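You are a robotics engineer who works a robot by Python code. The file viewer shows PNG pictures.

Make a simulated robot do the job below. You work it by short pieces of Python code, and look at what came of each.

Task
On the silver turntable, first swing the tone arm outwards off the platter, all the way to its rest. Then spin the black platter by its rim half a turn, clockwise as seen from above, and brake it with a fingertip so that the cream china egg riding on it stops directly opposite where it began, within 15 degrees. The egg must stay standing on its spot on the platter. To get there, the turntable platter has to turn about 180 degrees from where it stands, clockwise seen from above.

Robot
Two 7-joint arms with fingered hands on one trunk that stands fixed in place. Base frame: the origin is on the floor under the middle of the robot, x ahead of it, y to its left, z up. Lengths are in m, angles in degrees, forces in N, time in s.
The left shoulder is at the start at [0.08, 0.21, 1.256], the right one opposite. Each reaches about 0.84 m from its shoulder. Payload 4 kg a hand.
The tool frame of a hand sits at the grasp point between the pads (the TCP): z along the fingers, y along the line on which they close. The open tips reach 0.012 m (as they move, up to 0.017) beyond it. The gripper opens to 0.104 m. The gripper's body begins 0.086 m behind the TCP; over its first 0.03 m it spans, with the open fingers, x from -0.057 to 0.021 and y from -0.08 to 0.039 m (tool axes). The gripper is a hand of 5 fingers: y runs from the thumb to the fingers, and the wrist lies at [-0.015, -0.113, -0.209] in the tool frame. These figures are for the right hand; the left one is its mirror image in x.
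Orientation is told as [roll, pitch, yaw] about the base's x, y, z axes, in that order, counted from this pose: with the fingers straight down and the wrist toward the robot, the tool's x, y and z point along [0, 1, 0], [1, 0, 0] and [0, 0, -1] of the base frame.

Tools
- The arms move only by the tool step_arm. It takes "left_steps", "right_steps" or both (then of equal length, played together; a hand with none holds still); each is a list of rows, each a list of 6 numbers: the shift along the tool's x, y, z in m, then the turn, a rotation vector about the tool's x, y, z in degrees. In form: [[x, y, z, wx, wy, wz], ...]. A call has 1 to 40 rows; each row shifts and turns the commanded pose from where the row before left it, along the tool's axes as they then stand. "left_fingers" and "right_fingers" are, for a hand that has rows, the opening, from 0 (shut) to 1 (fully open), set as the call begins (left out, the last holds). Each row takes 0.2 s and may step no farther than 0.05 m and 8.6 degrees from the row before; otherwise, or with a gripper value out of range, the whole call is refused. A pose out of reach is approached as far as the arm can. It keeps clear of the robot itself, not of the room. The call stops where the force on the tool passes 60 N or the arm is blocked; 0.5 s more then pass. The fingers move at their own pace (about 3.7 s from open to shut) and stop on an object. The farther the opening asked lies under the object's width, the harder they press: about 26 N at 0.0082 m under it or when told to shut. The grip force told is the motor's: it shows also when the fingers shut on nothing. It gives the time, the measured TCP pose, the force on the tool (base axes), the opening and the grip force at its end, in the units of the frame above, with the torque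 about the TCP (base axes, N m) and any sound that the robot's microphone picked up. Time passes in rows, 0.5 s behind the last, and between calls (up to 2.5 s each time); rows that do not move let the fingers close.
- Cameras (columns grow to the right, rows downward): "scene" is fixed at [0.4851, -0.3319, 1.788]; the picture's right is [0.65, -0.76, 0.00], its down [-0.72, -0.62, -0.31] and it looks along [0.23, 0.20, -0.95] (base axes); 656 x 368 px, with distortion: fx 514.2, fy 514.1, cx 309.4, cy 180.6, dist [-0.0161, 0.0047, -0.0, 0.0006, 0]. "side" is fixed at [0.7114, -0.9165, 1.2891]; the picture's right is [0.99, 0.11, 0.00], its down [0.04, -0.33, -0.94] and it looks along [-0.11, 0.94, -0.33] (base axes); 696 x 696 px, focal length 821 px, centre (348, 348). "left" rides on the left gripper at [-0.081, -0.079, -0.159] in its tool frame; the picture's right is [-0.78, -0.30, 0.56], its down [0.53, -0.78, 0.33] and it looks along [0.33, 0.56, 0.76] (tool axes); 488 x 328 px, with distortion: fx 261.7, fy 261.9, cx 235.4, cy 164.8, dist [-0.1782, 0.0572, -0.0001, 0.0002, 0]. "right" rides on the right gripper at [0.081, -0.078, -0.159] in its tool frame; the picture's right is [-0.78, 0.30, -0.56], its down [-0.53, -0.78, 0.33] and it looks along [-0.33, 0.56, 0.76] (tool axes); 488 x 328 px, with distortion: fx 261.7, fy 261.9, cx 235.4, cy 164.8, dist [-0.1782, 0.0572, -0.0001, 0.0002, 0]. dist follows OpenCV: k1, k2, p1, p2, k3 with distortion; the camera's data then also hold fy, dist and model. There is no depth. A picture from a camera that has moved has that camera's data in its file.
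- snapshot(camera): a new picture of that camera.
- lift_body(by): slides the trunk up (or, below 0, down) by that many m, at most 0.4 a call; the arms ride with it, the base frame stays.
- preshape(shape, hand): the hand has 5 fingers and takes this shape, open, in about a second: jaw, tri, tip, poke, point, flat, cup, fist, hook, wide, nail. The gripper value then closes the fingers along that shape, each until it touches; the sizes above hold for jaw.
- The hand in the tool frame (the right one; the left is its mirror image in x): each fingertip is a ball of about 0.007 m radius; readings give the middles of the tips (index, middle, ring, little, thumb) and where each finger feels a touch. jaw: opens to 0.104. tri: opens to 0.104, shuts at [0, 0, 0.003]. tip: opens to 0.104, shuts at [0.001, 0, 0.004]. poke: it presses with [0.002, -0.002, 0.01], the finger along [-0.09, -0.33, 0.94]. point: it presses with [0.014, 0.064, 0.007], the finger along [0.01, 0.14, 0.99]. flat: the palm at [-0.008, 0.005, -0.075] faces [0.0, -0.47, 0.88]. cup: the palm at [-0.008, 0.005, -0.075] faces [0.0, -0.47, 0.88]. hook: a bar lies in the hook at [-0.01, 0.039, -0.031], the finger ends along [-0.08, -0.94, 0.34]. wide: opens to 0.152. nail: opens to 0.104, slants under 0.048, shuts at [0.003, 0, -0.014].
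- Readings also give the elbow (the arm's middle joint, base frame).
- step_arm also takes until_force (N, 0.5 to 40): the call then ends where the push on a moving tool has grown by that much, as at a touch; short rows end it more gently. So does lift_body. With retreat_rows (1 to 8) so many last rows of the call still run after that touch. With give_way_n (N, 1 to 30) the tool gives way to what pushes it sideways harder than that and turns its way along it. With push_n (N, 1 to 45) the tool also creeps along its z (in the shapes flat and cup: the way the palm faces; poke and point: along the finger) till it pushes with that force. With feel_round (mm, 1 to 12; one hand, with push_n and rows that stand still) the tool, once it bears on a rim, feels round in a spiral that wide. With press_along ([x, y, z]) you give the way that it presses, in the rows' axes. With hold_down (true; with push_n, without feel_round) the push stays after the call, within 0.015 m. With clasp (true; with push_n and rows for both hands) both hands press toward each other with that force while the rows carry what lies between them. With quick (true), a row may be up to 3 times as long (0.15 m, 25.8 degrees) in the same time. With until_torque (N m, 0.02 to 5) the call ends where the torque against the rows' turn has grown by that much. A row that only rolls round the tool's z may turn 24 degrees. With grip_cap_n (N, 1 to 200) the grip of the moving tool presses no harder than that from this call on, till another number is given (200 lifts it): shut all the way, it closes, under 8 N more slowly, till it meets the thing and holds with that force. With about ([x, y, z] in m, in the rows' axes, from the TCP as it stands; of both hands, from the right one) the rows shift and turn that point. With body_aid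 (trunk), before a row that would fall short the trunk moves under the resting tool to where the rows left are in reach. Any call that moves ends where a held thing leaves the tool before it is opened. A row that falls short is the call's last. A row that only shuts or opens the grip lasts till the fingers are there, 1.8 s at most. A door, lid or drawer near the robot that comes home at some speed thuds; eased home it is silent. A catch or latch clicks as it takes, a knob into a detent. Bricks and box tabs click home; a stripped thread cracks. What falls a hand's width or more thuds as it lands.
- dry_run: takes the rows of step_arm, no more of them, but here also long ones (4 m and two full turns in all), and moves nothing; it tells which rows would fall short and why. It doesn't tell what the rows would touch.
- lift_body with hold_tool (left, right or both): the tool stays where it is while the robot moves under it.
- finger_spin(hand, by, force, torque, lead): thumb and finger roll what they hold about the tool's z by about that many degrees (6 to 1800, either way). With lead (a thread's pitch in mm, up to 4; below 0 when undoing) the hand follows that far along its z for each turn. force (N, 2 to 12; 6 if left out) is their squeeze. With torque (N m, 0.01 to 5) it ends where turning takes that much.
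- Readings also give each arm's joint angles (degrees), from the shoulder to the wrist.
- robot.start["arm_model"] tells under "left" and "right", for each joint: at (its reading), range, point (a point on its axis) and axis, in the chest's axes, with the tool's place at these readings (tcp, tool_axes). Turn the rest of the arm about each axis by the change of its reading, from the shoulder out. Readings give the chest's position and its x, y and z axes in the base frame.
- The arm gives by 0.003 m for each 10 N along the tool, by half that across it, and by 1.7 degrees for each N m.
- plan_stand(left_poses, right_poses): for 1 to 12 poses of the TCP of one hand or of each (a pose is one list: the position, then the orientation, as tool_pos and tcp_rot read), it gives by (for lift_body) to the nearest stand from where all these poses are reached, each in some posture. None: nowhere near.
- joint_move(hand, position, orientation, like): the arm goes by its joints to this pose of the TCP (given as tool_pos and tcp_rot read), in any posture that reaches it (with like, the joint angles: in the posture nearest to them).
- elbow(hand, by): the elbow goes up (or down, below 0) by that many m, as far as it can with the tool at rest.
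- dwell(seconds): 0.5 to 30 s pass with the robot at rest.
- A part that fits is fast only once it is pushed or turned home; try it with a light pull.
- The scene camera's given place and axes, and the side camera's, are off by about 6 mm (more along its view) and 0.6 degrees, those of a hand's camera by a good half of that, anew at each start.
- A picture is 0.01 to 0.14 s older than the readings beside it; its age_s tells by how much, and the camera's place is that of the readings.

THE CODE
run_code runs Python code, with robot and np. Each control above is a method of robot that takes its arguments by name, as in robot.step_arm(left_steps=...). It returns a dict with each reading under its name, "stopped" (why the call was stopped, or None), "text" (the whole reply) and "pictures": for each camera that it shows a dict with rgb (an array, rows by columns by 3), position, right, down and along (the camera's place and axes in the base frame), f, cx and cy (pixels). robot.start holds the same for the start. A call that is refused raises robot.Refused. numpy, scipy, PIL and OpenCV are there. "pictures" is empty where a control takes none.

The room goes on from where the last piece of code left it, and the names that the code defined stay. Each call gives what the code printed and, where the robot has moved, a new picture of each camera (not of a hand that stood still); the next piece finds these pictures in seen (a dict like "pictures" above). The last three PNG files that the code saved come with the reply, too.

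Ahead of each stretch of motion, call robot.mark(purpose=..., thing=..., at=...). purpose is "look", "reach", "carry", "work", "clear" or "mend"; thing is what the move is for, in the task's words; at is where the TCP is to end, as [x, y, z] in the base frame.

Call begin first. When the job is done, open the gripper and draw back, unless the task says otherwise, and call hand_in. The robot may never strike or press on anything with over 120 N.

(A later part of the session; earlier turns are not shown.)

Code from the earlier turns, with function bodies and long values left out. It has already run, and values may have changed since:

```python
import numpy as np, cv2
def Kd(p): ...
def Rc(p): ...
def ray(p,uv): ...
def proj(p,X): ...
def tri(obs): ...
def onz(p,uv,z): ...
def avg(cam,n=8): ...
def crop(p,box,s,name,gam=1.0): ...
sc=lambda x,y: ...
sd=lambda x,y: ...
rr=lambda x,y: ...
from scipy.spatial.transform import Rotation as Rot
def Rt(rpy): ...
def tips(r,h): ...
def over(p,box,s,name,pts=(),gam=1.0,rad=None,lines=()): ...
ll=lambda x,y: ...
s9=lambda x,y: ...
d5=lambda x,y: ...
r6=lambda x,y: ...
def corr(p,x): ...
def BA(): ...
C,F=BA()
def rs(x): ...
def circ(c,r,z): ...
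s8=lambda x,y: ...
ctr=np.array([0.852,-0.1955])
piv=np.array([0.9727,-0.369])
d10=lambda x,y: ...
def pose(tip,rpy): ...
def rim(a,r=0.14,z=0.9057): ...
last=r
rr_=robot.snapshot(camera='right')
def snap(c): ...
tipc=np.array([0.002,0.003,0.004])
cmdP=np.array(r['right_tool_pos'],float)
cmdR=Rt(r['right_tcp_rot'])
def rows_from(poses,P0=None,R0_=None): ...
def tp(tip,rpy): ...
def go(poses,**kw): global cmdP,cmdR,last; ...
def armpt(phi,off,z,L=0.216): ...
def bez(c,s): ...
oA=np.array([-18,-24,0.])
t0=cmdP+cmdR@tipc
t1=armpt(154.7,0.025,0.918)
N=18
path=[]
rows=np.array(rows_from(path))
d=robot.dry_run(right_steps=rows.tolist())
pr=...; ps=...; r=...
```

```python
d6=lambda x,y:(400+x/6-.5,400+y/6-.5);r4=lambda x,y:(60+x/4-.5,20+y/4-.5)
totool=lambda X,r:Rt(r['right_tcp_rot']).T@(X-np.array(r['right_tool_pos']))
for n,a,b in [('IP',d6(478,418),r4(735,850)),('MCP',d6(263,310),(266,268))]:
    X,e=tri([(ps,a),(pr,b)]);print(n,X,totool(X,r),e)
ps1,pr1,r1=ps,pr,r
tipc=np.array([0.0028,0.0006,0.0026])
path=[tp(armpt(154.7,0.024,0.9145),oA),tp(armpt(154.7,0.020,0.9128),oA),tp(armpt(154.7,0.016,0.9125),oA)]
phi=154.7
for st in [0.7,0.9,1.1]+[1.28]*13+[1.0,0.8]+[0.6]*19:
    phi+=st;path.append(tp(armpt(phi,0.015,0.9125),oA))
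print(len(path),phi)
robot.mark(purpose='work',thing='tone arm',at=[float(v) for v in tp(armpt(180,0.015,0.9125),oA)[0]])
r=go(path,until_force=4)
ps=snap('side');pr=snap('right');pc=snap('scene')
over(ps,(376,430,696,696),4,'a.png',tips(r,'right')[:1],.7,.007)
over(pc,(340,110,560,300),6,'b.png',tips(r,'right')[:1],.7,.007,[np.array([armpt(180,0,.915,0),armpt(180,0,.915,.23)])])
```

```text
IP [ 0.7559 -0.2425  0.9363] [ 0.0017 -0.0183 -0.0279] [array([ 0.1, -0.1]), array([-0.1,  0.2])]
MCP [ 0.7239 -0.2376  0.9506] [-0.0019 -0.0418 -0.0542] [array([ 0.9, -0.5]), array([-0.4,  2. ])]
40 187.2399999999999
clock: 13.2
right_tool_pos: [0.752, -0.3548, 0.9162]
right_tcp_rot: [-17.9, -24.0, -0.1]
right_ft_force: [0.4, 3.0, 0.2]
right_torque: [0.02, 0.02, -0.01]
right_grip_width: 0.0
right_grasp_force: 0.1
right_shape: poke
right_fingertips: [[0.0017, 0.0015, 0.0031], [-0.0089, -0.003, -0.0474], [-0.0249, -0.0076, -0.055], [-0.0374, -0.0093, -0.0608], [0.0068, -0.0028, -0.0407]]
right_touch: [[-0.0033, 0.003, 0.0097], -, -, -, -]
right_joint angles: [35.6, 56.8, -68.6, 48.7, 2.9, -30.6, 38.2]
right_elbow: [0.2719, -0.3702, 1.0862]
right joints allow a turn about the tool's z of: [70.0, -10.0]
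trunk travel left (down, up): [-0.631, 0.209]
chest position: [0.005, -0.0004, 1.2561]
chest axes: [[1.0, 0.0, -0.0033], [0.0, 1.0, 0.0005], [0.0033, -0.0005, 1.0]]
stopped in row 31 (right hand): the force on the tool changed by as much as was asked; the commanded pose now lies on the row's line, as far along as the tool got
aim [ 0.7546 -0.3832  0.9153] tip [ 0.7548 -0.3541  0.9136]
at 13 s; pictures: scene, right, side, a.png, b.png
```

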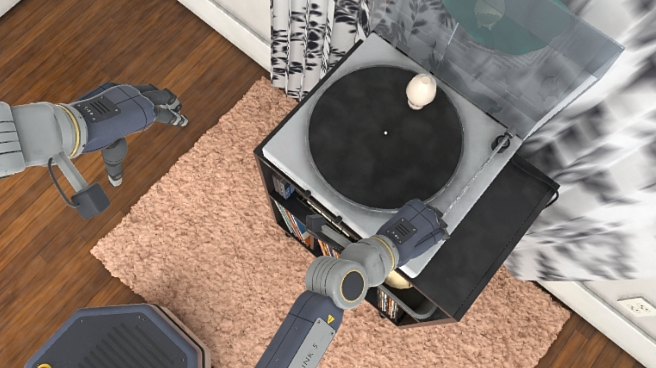

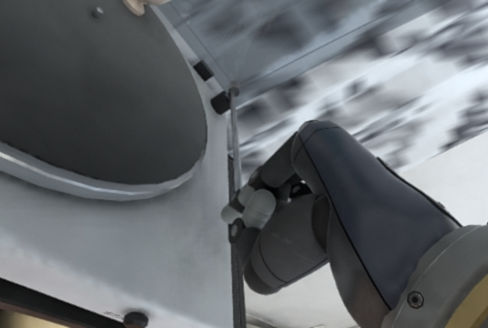

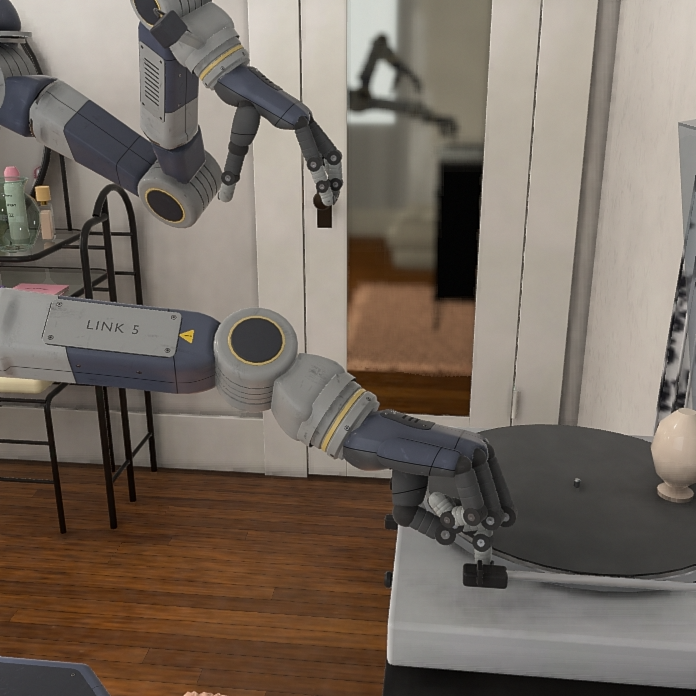

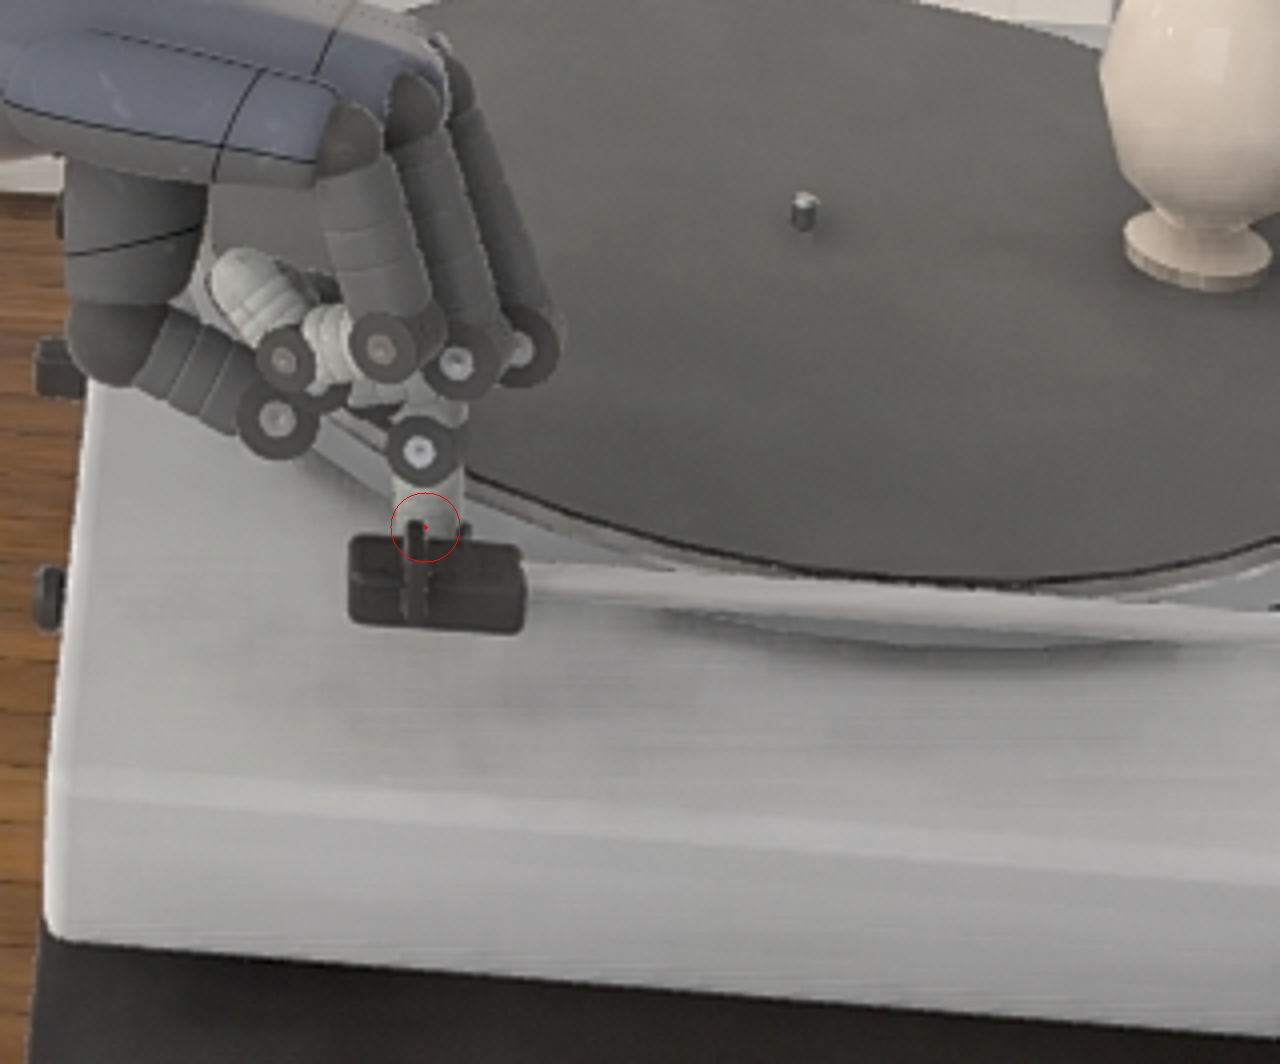

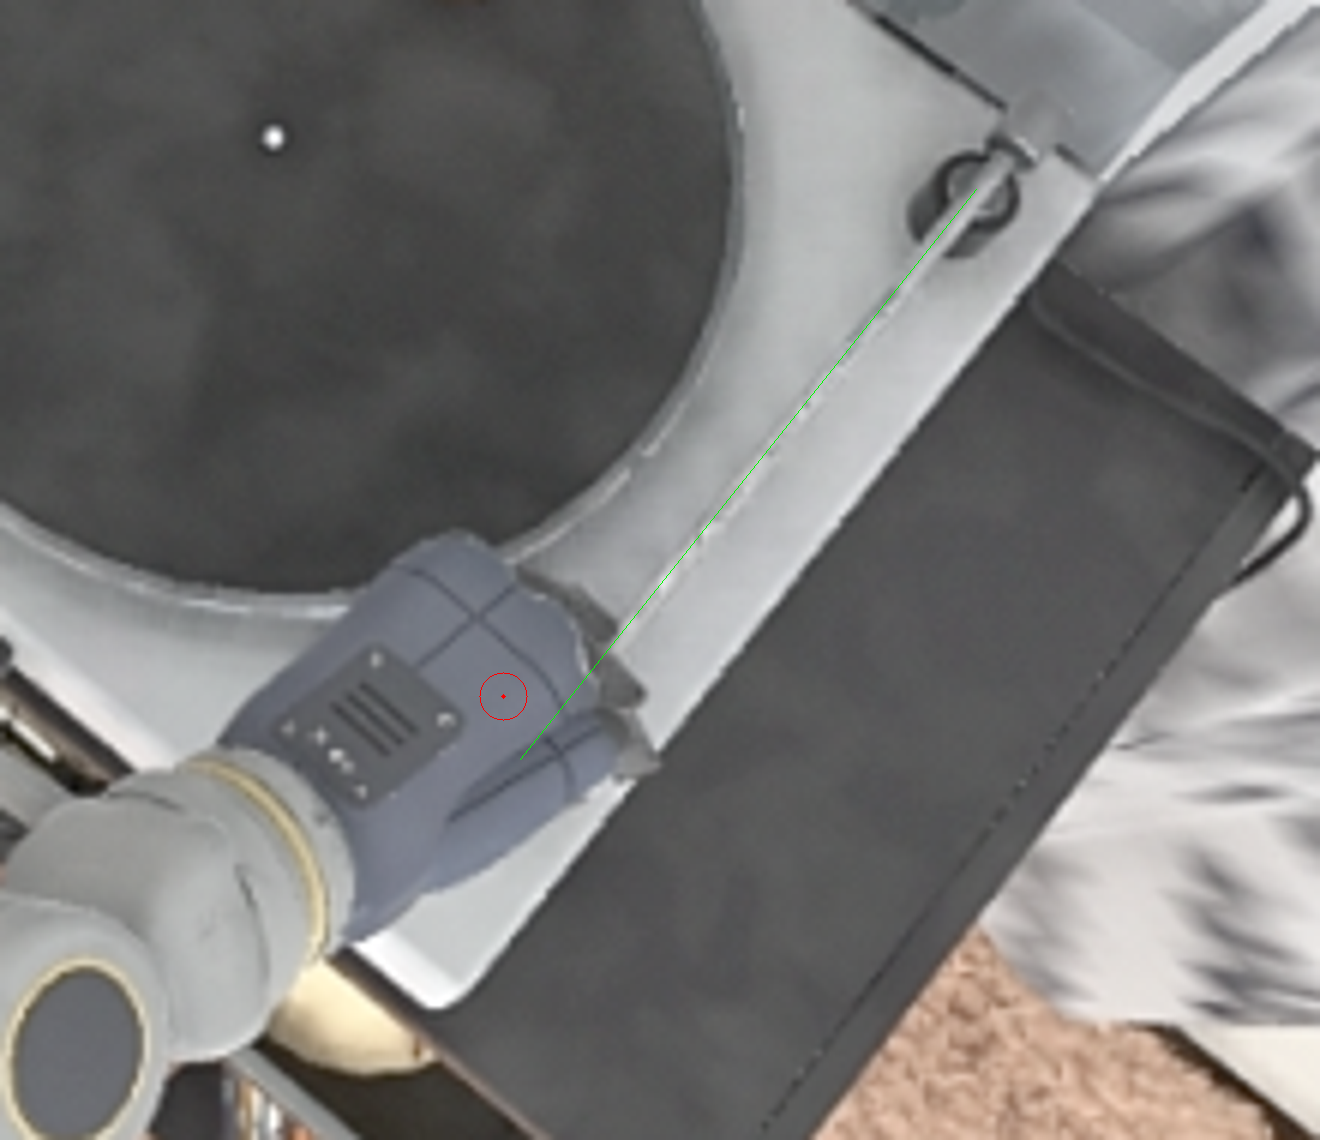

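```python
cmdR=Rt(oA)
pp=np.array([p for p,_ in path]);ym=r['right_tool_pos'][1]
cmdP=np.array([np.interp(-ym,-pp[:,1],pp[:,0]),ym,pp[-1,2]]);print(cmdP)
def onx(uv,x):
    o,v=ray(ps1,uv);R=Rt(r1['right_tcp_rot']);o=totool(o,r1);v=R.T@v;return o+v*(x-o[0])/v[0]
H=[(tipc,.007),(np.array([.006,-.018,-.028]),.0105),(np.array([-.002,-.042,-.054]),.012),(np.array([.01,.002,-.045]),.009),(np.array([.006,.014,-.04]),.01),(np.array([.011,.025,-.088]),.013)]
for n,uv,x in [('iDIP',(656,459),.004),('mPIP',(800,315),-.009),('rPIP',(722,323),-.027),('lPIP',(625,296),-.044),('lDIP',(497,322),-.040),('rDIP',(535,358),-.026),('mDIP',(600,368),-.009)]:
    X=onx(d6(*uv),x-.007);X[0]=x;print(n,X);H.append((X,.0105))
for X in [(-.009,.028,-.088),(-.028,.022,-.088),(-.046,.012,-.088)]:H.append((np.array(X),.013))
for a,b in [(4,5),(7,13),(8,14),(9,15)]:H.append(((H[a][0]+H[b][0])/2,.010))
H.append((np.array([.081,-.078,-.159]),.035))
HX=np.array([h[0] for h in H]);HR=np.array([h[1] for h in H])
eh=np.linspace(0,.085,35);er=np.interp(eh,[0,.004,.01,.025,.052,.075,.085],[.017,.017,.011,.023,.0285,.02,.009])
def clear(pose):
    X=pose[0]+HX@pose[1].T;rad=np.linalg.norm(X[:,:2]-ctr,axis=1);h=X[:,2]-.8987
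    d=np.sqrt(np.maximum(np.abs(rad[:,None]-.0905)-er[None],0)**2+(h[:,None]-eh[None])**2).min(1)-HR
    ta=np.array([[x,-.369,.915] for x in np.linspace(.74,.97,40)]+[[.752,-.378,.926],[.752,-.388,.926]])
    dt=np.linalg.norm(X[:,None]-ta[None],axis=2).min(1)-HR-.008
    return round(d.min()*1000,1),int(d.argmin()),round((h-HR)[1:].min()*1000,1),round(dt.min()*1000,1)
for o in ([-18,-24,0],[-10,-28,0],[0,-28,0],[0,-32,0],[8,-30,0],[-10,-32,-10],[-18,-30,-15]):
    print(o,[(a,)+clear(tp(rim(a,.139),o)) for a in (-120,-135,-160,-180,-200,-220,-240)].__repr__().replace('np.float64',''))
```

```text
[ 0.7549 -0.3548  0.9153]
iDIP [ 0.004   0.005  -0.0146]
mPIP [-0.009   0.0332 -0.0301]
rPIP [-0.027   0.0239 -0.0352]
lPIP [-0.044   0.0142 -0.0455]
lDIP [-0.04   -0.0043 -0.0472]
rDIP [-0.026  -0.0028 -0.0387]
mDIP [-0.009   0.0034 -0.0319]
[-18, -24, 0] [(-120, (-1.1), 4, (12.9), (31.0)), (-135, (-0.0), 7, (12.9), (49.8)), (-160, (-4.5), 7, (12.9), (94.8)), (-180, (-5.9), 7, (12.9), (139.1)), (-200, (-5.3), 7, (12.9), (182.0)), (-220, (-2.7), 7, (12.9), (220.3)), (-240, (-4.5), 8, (12.9), (250.7))]
[-10, -28, 0] [(-120, (5.6), 4, (13.3), (21.0)), (-135, (5.5), 7, (13.3), (40.6)), (-160, (0.1), 7, (13.3), (86.3)), (-180, (-2.9), 7, (13.3), (130.6)), (-200, (-4.3), 7, (13.3), (173.3)), (-220, (-3.8), 7, (13.3), (211.4)), (-240, (-8.9), 8, (13.3), (241.8))]
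[0, -28, 0] [(-120, (11.8), 4, (13.7), (10.4)), (-135, (9.7), 7, (13.7), (29.4)), (-160, (2.1), 7, (13.7), (74.7)), (-180, (-3.1), 7, (13.7), (119.4)), (-200, (-6.6), 7, (13.7), (162.5)), (-220, (-9.1), 8, (13.7), (201.2)), (-240, (-9.7), 9, (13.7), (231.7))]
[0, -32, 0] [(-120, (13.6), 4, (12.6), (8.8)), (-135, (11.6), 7, (12.6), (29.0)), (-160, (4.8), 7, (12.6), (75.4)), (-180, (-0.1), 7, (12.6), (120.2)), (-200, (-3.8), 7, (12.6), (162.9)), (-220, (-6.9), 8, (12.6), (201.1)), (-240, (-10.5), 9, (12.6), (231.6))]
[8, -30, 0] [(-120, (17.7), 4, (13.6), (1.6)), (-135, (13.7), 7, (13.6), (20.0)), (-160, (4.8), 7, (13.6), (66.1)), (-180, (-1.9), 7, (13.6), (111.5)), (-200, (-7.3), 7, (13.6), (154.9)), (-220, (-10.5), 8, (13.6), (193.7)), (-240, (-10.5), 8, (13.6), (221.7))]
[-10, -32, -10] [(-120, (4.8), 4, (11.7), (25.4)), (-135, (8.6), 4, (11.7), (43.3)), (-160, (4.8), 7, (11.7), (92.4)), (-180, (1.6), 7, (11.7), (136.7)), (-200, (-0.6), 7, (11.7), (178.5)), (-220, (-1.5), 7, (11.7), (215.4)), (-240, (-4.2), 8, (11.7), (245.2))]
[-18, -30, -15] [(-120, (-3.4), 16, (11.5), (36.1)), (-135, (1.5), 4, (11.5), (53.8)), (-160, (1.6), 7, (11.5), (102.2)), (-180, (-0.4), 7, (11.5), (147.6)), (-200, (-1.2), 7, (11.5), (189.5)), (-220, (-0.5), 7, (11.5), (226.4)), (-240, (1.4), 7, (11.5), (256.0))]
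at 13 s; pictures: none, as the robot has not moved
```

```python
oB=np.array([-4,-29,0.]);RR=0.139
t0=cmdP+cmdR@tipc;t1=rim(-124,RR,0.910)
N=7;path=[]
for i in range(1,N+1):
    s=(1-np.cos(np.pi*i/N))/2
    path.append(tp(bez([t0,t0+[0,.018,.004],t1+[-.004,-.004,.010],t1],s),oA+(oB-oA)*s**1.5))
print([clear(p)[3] for p in path])
robot.mark(purpose='reach',thing='black platter rim',at=[float(v) for v in tp(rim(-124,RR,0.905),oB)[0]])
r=go(path)
path=[tp(rim(-124,RR,0.910-0.001*i),oB) for i in range(1,12)]
r=go(path,until_force=3)
ps=snap('side');pr=snap('right');pc=snap('scene')
over(ps,(376,430,696,696),4,'a.png',tips(r,'right')[:1],.7,.007)
over(pr,(60,60,360,300),4,'b.png',tips(r,'right')[:1],.6,.007,[circ(ctr,.142,.8987)])
```

```text
[np.float64(3.9), np.float64(11.3), np.float64(22.0), np.float64(29.4), np.float64(27.3), np.float64(23.4), np.float64(21.6)]
clock: 15.1
right_tool_pos: [0.7698, -0.3167, 0.9139]
right_tcp_rot: [-4.2, -29.0, -0.3]
right_ft_force: [0.1, 0.5, 0.2]
right_torque: [0.01, -0.01, -0.01]
right_grip_width: 0.0
right_grasp_force: 0.1
right_shape: poke
right_fingertips: [[0.0017, 0.0015, 0.0031], [-0.0089, -0.003, -0.0474], [-0.0249, -0.0076, -0.055], [-0.0374, -0.0093, -0.0608], [0.0068, -0.0028, -0.0407]]
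right_joint angles: [34.6, 56.7, -68.5, 44.4, 16.0, -16.7, 35.2]
right_elbow: [0.2745, -0.3647, 1.0861]
right joints allow a turn about the tool's z of: [80.0, 0.0]
trunk travel left (down, up): [-0.631, 0.209]
chest position: [0.0051, -0.0009, 1.2561]
chest axes: [[1.0, 0.0, -0.0033], [0.0, 1.0, 0.0009], [0.0033, -0.0009, 1.0]]
aim [ 0.7724 -0.3133  0.9121] tip [ 0.7727 -0.3152  0.9118]
clock: 17.6
right_tool_pos: [0.7707, -0.3153, 0.9071]
right_tcp_rot: [-4.2, -29.1, -0.3]
right_ft_force: [0.4, -0.9, 1.6]
right_torque: [0.01, -0.01, 0.03]
right_grip_width: 0.0
right_grasp_force: 0.0
right_shape: poke
right_fingertips: [[0.0018, 0.0001, 0.0026], [-0.0089, -0.003, -0.0474], [-0.0249, -0.0076, -0.055], [-0.0374, -0.0093, -0.0608], [0.0068, -0.0028, -0.0407]]
right_touch: [[0.003, -0.0032, 0.008], -, -, -, -]
right_joint angles: [34.0, 56.0, -67.8, 43.4, 15.1, -15.9, 35.4]
right_elbow: [0.2717, -0.3635, 1.0827]
right joints allow a turn about the tool's z of: [80.0, 0.0]
trunk travel left (down, up): [-0.631, 0.209]
chest position: [0.0048, -0.0007, 1.2561]
chest axes: [[1.0, 0.0001, -0.0031], [-0.0001, 1.0, 0.0008], [0.0031, -0.0008, 1.0]]
stopped in row 10 (right hand): the force on the tool changed by as much as was asked; the commanded pose now lies on the row's line, as far along as the tool got
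aim [ 0.7724 -0.3133  0.9011] tip [ 0.7721 -0.3137  0.9048]
at 18 s; pictures: scene, right, side, a.png, b.png
```

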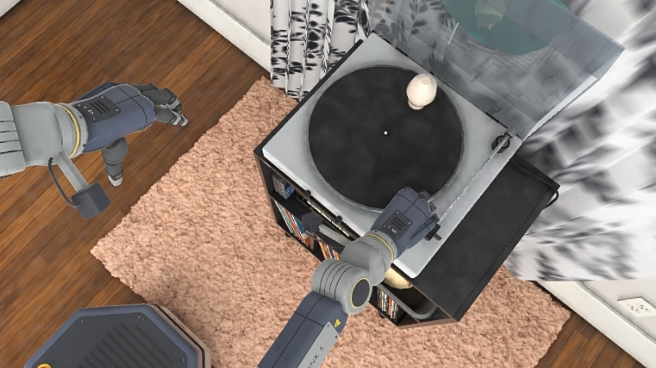

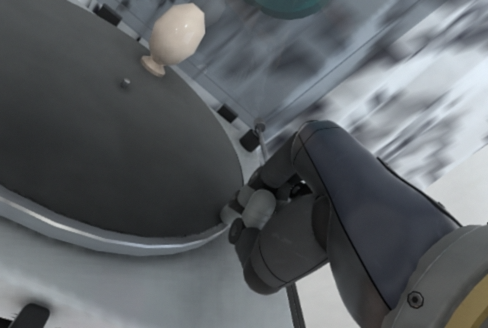

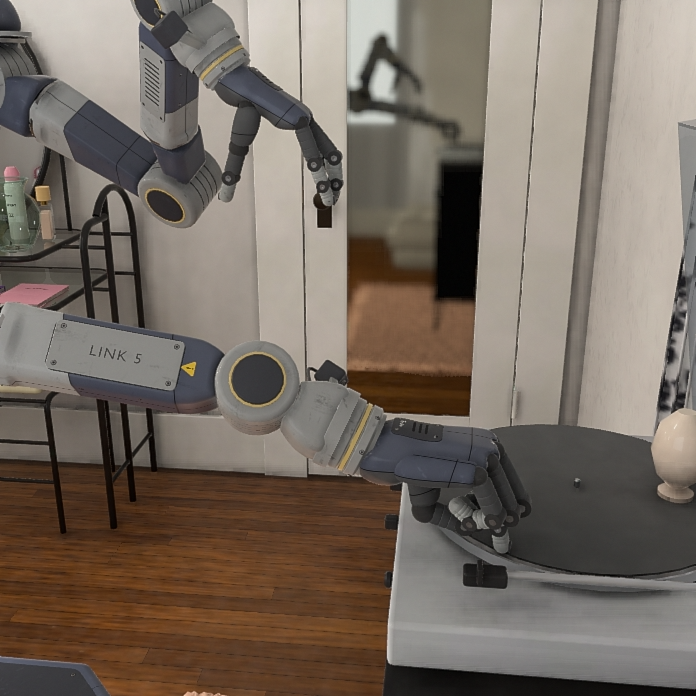

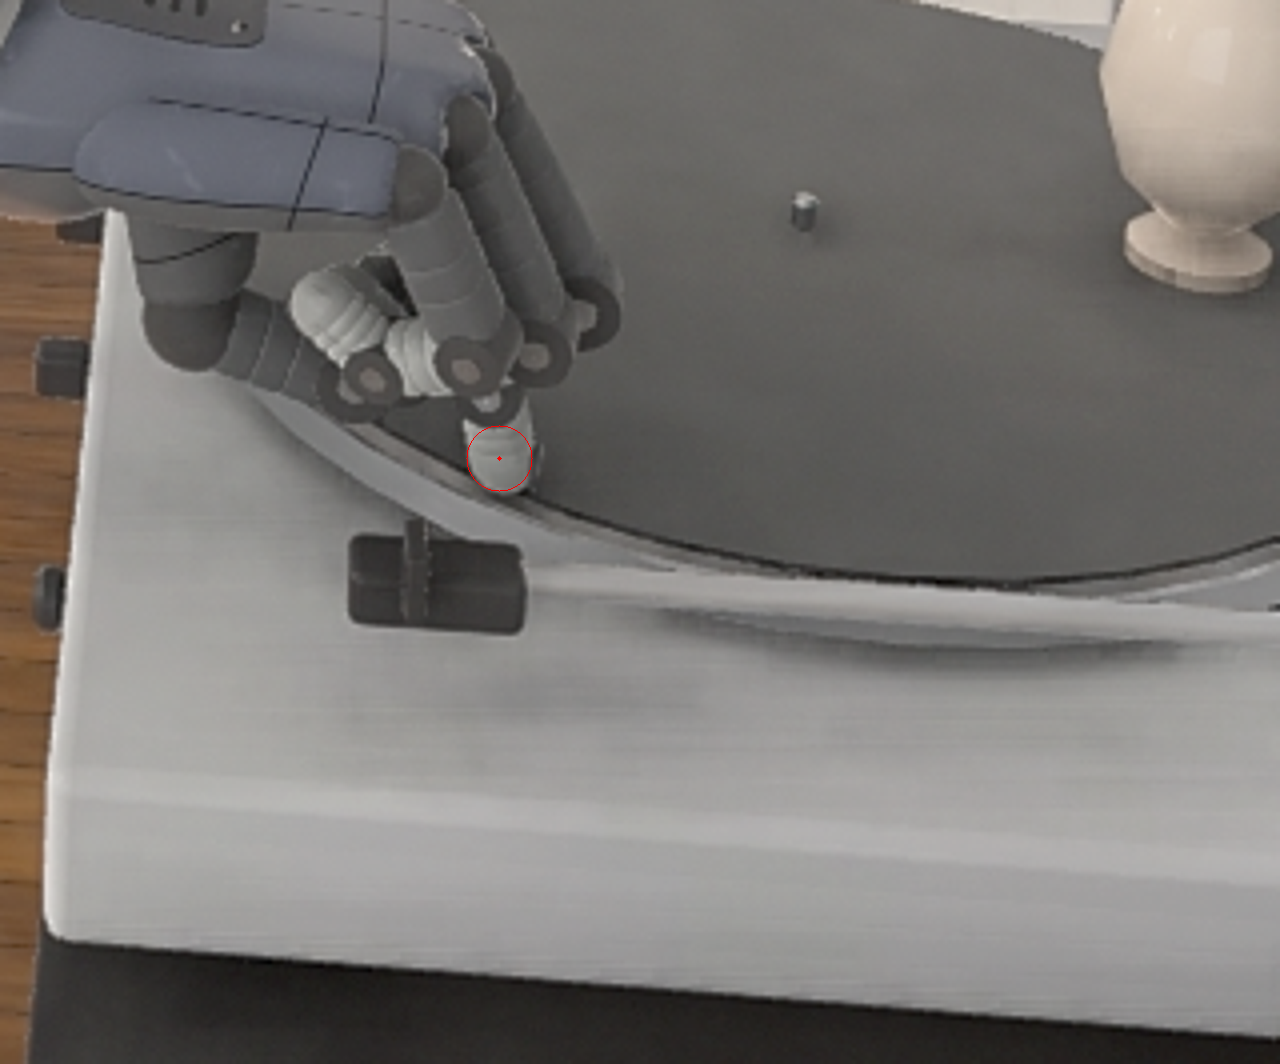

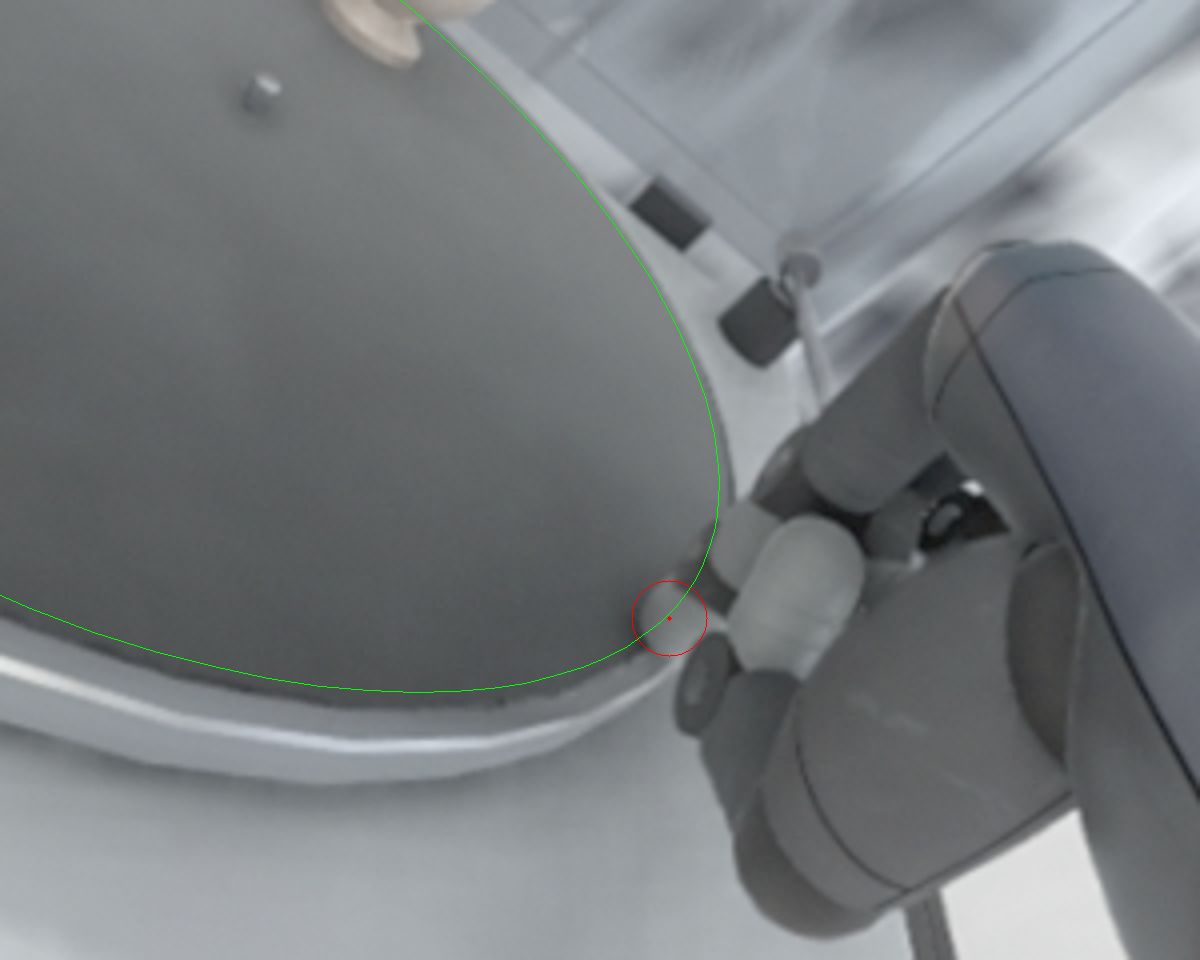

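```python
cmdR=Rt(oB);tipc=np.array([0.0018,0.0001,0.0026])
t0=cmdP+cmdR@tipc;th=np.degrees(np.arctan2(t0[1]-ctr[1],t0[0]-ctr[0]));print(t0,th)
zp=0.9023;oC=np.array([2,-30,0.])
path=[]
for d,rad,z in [(.5,.142,.903),(2.5,.1415,zp),(5,.141,zp),(7.5,.140,zp),(9.2,.1395,zp)]+[(9.8,.139,zp)]*6+[(9.8,.139,.912),(6,.148,.920)]:
    th-=d;path.append(tp(rim(th,rad,z),oB))
print(th)
hop=[(-219,.162,.924),(-206,.168,.925),(-190,.168,.925),(-174,.167,.925),(-158,.162,.923),(-142,.153,.920),(-131,.144,.915),(-128.5,.140,.909),(-130.5,.139,.9035),(-131.5,.139,.9027),(-131.5,.139,.9027)]
for i,h in enumerate(hop):path.append(tp(rim(*h),oB+(oC-oB)*min(1,(i+1)/7)))
rows=np.array(rows_from(path));print(np.linalg.norm(rows[:,:3],axis=1))
print([tuple(float(v) for v in clear(p)) for p in path[11:]])
d=robot.dry_run(right_steps=rows.tolist());print(d['text'])
if 'every row is in reach' in d['text'] and np.linalg.norm(rows[:,:3],axis=1).max()<0.05 and min(clear(p)[0] for p in path[14:])>9:
    robot.mark(purpose='work',thing='black platter',at=[float(v) for v in path[-1][0]])
    r=go(path)
    ps=snap('side');pr=snap('right');pc=snap('scene')
    over(ps,(376,380,696,696),4,'a.png',tips(r,'right')[:1],.7,.007)
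    tgt=np.r_[2*ctr-F['eggtop'][:2],F['eggtop'][2]]
    over(pc,(280,40,540,280),5,'b.png',[tgt,F['eggtop']],.8,.007,[circ(ctr,.0905,F['eggtop'][2])])
```

```text
[ 0.7721 -0.3137  0.9048] -124.05891364892437
-223.35891364892444
[0.0023 0.0062 0.0123 0.0184 0.0224 0.0238 0.0237 0.0237 0.0237 0.0237
 0.0237 0.0257 0.0192 0.0187 0.0379 0.0468 0.0467 0.0461 0.0449 0.0303
 0.0095 0.0074 0.0026 0.    ]
[(-3.7, 7.0, 20.0, 202.7), (5.4, 8.0, 28.0, 221.2), (20.8, 8.0, 32.1, 222.9), (27.6, 7.0, 33.1, 199.7), (29.0, 7.0, 33.1, 162.7), (30.9, 7.0, 33.1, 123.2), (29.3, 7.0, 31.2, 82.1), (24.5, 7.0, 28.2, 46.7), (17.8, 7.0, 23.2, 26.7), (13.4, 7.0, 17.2, 20.9), (11.9, 7.0, 11.7, 19.2), (11.7, 7.0, 10.9, 20.0), (11.7, 7.0, 10.9, 20.0)]
every row is in reach
right fingertips at the last pose, as now bent (base frame): [[0.76, -0.3, 0.902], [0.732, -0.313, 0.943], [0.725, -0.329, 0.948], [0.721, -0.341, 0.951], [0.735, -0.297, 0.938]]
clock: 22.5
right_tool_pos: [0.757, -0.3016, 0.9071]
right_tcp_rot: [1.7, -30.2, 0.1]
right_ft_force: [-0.4, -1.0, 3.5]
right_torque: [0.0, 0.01, -0.02]
right_grip_width: 0.0
right_grasp_force: 0.0
right_shape: poke
right_fingertips: [[0.0018, 0.0001, 0.0026], [-0.0089, -0.003, -0.0474], [-0.0249, -0.0076, -0.055], [-0.0374, -0.0093, -0.0608], [0.0068, -0.0028, -0.0407]]
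right_touch: [[0.0019, -0.0031, 0.0074], -, -, -, -]
right_joint angles: [37.8, 54.9, -70.3, 46.6, 30.6, -12.3, 24.2]
right_elbow: [0.2591, -0.3696, 1.0762]
right joints allow a turn about the tool's z of: [100.0, 0.0]
trunk travel left (down, up): [-0.631, 0.209]
chest position: [0.0033, -0.0007, 1.2559]
chest axes: [[1.0, -0.0002, -0.0024], [0.0002, 1.0, 0.0009], [0.0024, -0.0009, 1.0]]
aim [ 0.7585 -0.3015  0.9048] tip [ 0.7584 -0.2997  0.905 ]
at 23 s; pictures: scene, right, side, a.png, b.png
```

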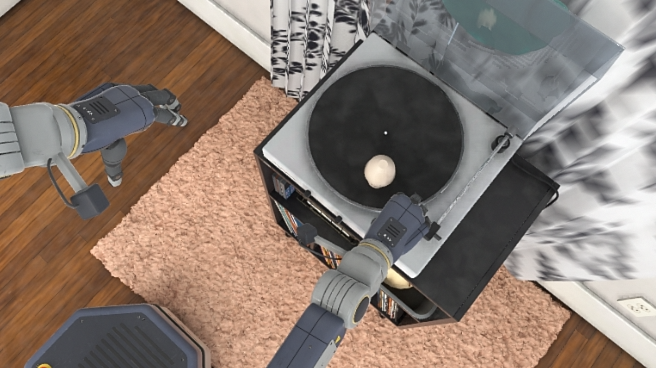

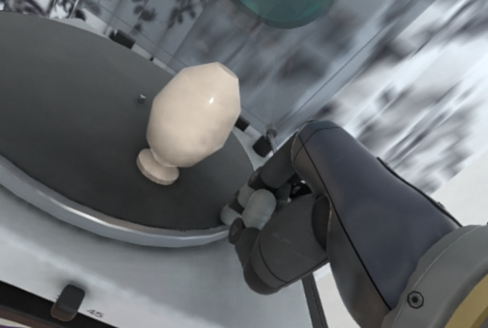

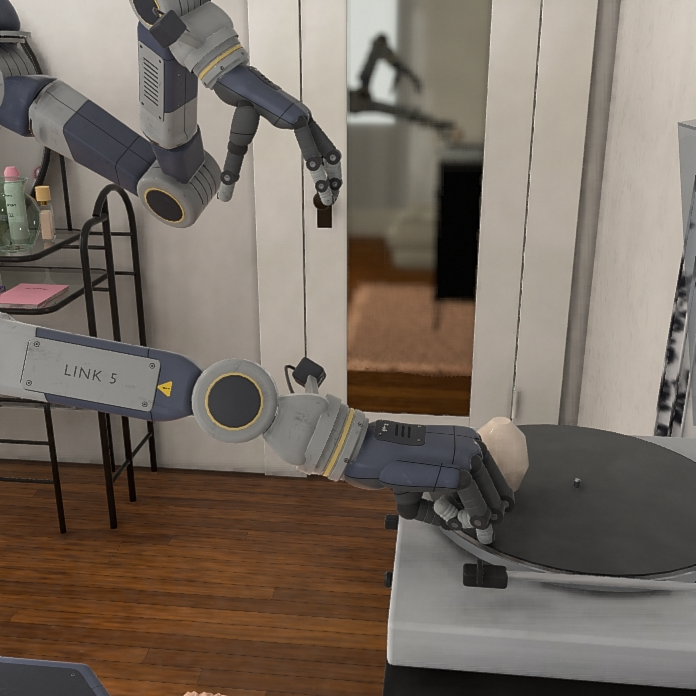

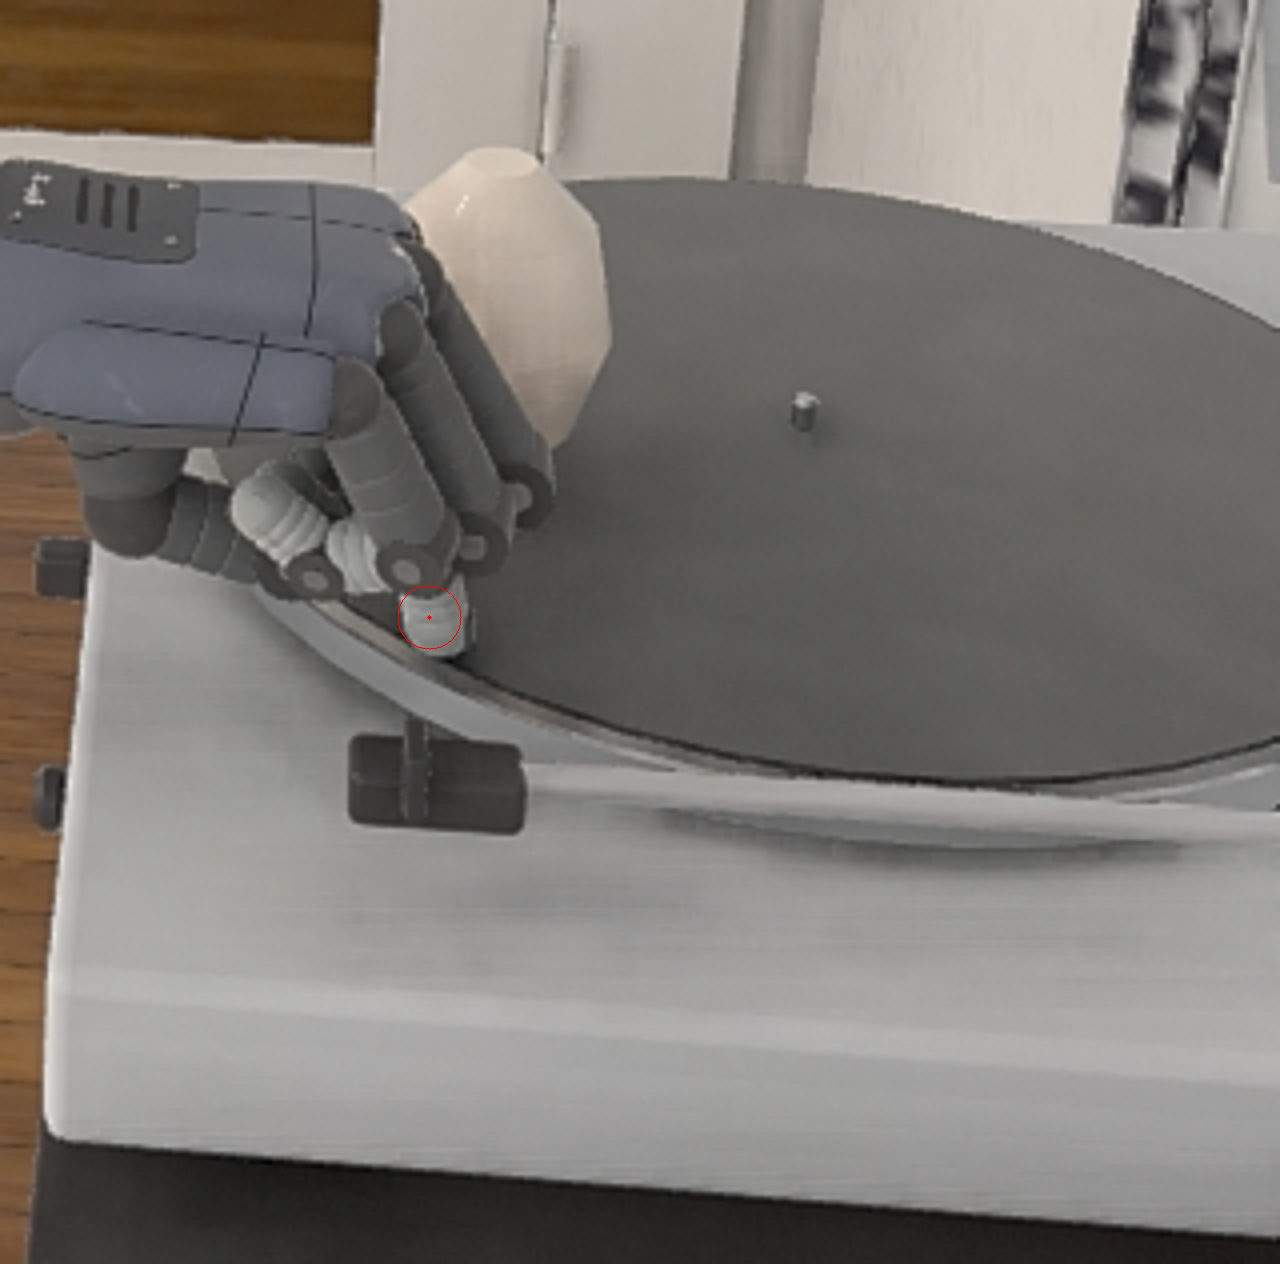

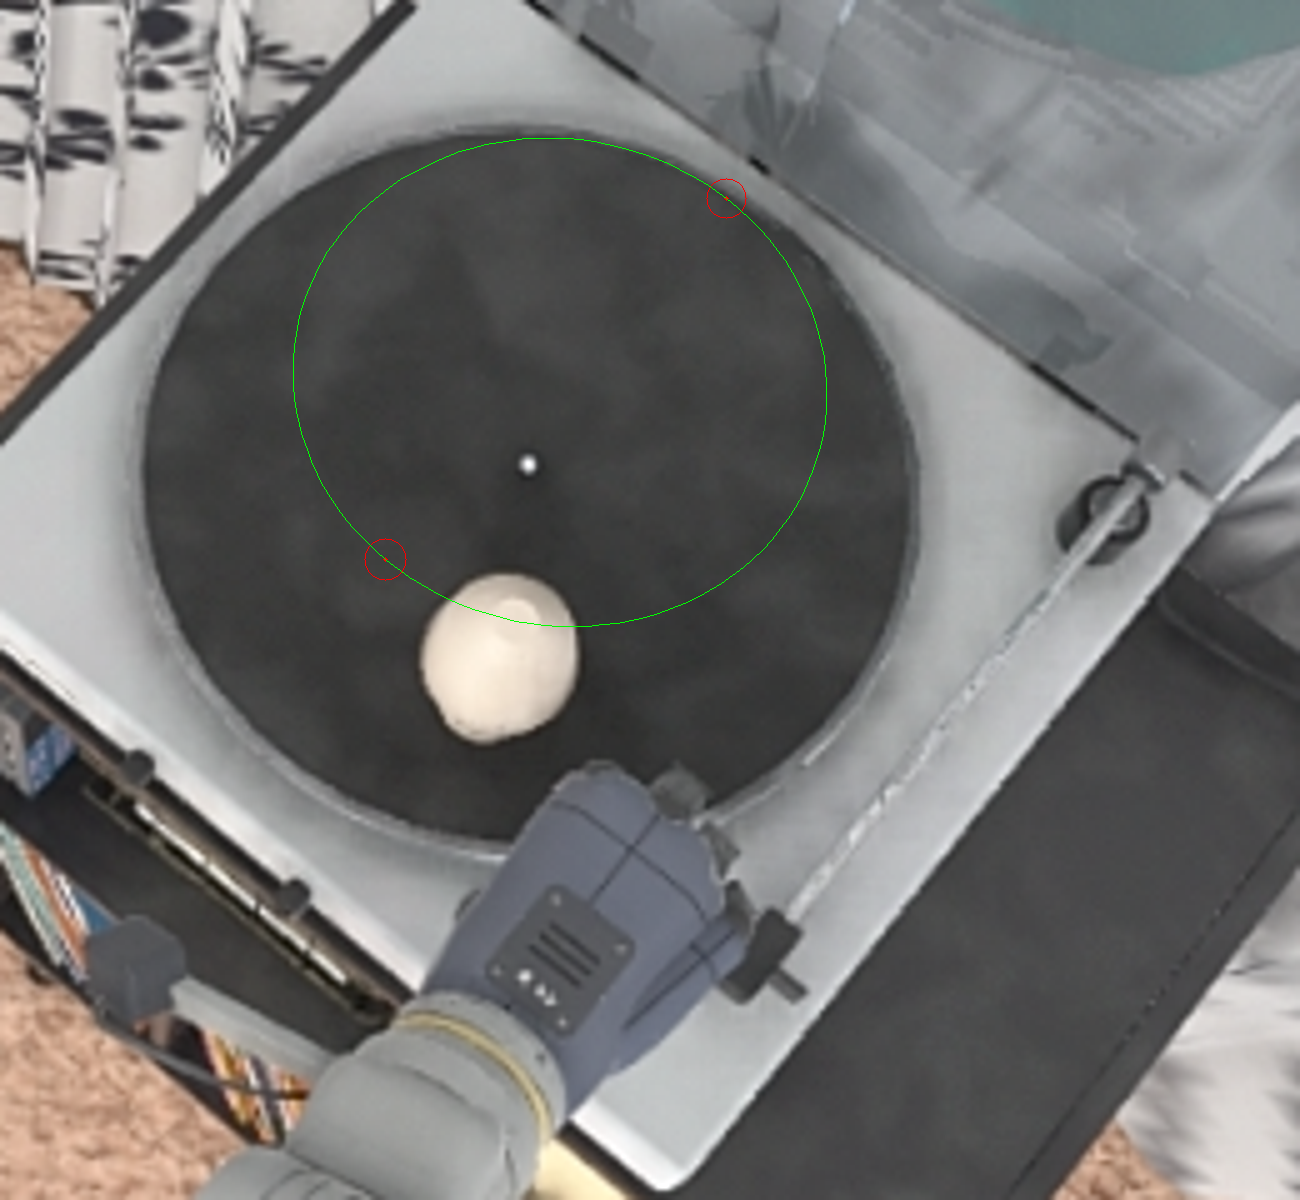

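```python
ang=lambda X:np.degrees(np.arctan2(X[1]-ctr[1],X[0]-ctr[0]))
E,e=tri([(pc,(280+518/5-.5,40+619/5-.5)),(ps,sd(503,162))]);a0=ang(F['eggtop']);a1=ang(E)
print(E,e,a0,a1,np.linalg.norm(E[:2]-ctr))
rem=a1-(a0-180);print('remaining',rem)
def cl_egg(pose,a):
    X=pose[0]+HX@pose[1].T;rad=np.linalg.norm(X[:,:2]-rim(a,.0905)[:2],axis=1);h=X[:,2]-.8987
    d=np.sqrt(np.maximum(rad[:,None]-er[None],0)**2+(h[:,None]-eh[None])**2).min(1)-HR
    return float(round(d.min()*1000,1))
N=12;path=[];cl=[]
for i in range(1,N+1):
    s=(1-np.cos(np.pi*i/N))/2
    path.append(tp(rim(-131.5-rem*s,.139,.9023),oC));cl.append(cl_egg(path[-1],a1-rem*s))
print(cl)
d=robot.dry_run(right_steps=rows_from(path));print(d['text'])
if min(cl)>12 and 'every row is in reach' in d['text'] and 25<rem<40:
    robot.mark(purpose='work',thing='black platter',at=[float(v) for v in path[-1][0]])
    r=go(path)
    ps=snap('side');pr=snap('right');pc=snap('scene')
    over(ps,(376,380,696,696),4,'a.png',[tgt],.7,.007)
    over(pc,(280,40,540,280),5,'b.png',[tgt,F['eggtop']],.8,.007,[circ(ctr,.0905,F['eggtop'][2])])
```

```text
[ 0.773  -0.2395  0.9845] [array([-0.1,  0.1]), array([ 0.3, -0.1])] -1.775288336385147 -150.9149351041123 0.09044094306519661
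remaining 30.86035323227287
[23.7, 23.9, 24.3, 24.9, 25.5, 26.1, 26.8, 27.3, 26.8, 26.1, 25.6, 25.5]
every row is in reach
right fingertips at the last pose, as now bent (base frame): [[0.719, -0.238, 0.901], [0.692, -0.251, 0.943], [0.685, -0.267, 0.947], [0.68, -0.279, 0.951], [0.695, -0.235, 0.938]]
clock: 25.1
right_tool_pos: [0.7173, -0.2406, 0.9066]
right_tcp_rot: [1.7, -30.1, 0.0]
right_ft_force: [-1.2, 0.0, 4.2]
right_torque: [0.02, 0.03, 0.0]
right_grip_width: 0.0
right_grasp_force: 0.0
right_shape: poke
right_fingertips: [[0.0018, 0.0001, 0.0026], [-0.0089, -0.003, -0.0474], [-0.0249, -0.0076, -0.055], [-0.0374, -0.0093, -0.0608], [0.0068, -0.0028, -0.0407]]
right_touch: [[0.0027, -0.0017, 0.0083], -, -, -, -]
right_joint angles: [37.5, 41.8, -59.6, 63.4, 8.0, -23.6, 31.2]
right_elbow: [0.2247, -0.3423, 1.027]
right joints allow a turn about the tool's z of: [120.0, -20.0]
trunk travel left (down, up): [-0.631, 0.209]
chest position: [0.0029, -0.0011, 1.2558]
chest axes: [[1.0, 0.0, -0.0025], [0.0, 1.0, 0.0006], [0.0025, -0.0006, 1.0]]
aim [ 0.7182 -0.2395  0.9044] tip [ 0.7187 -0.2387  0.9044]
at 25 s; pictures: scene, right, side, a.png, b.png
```

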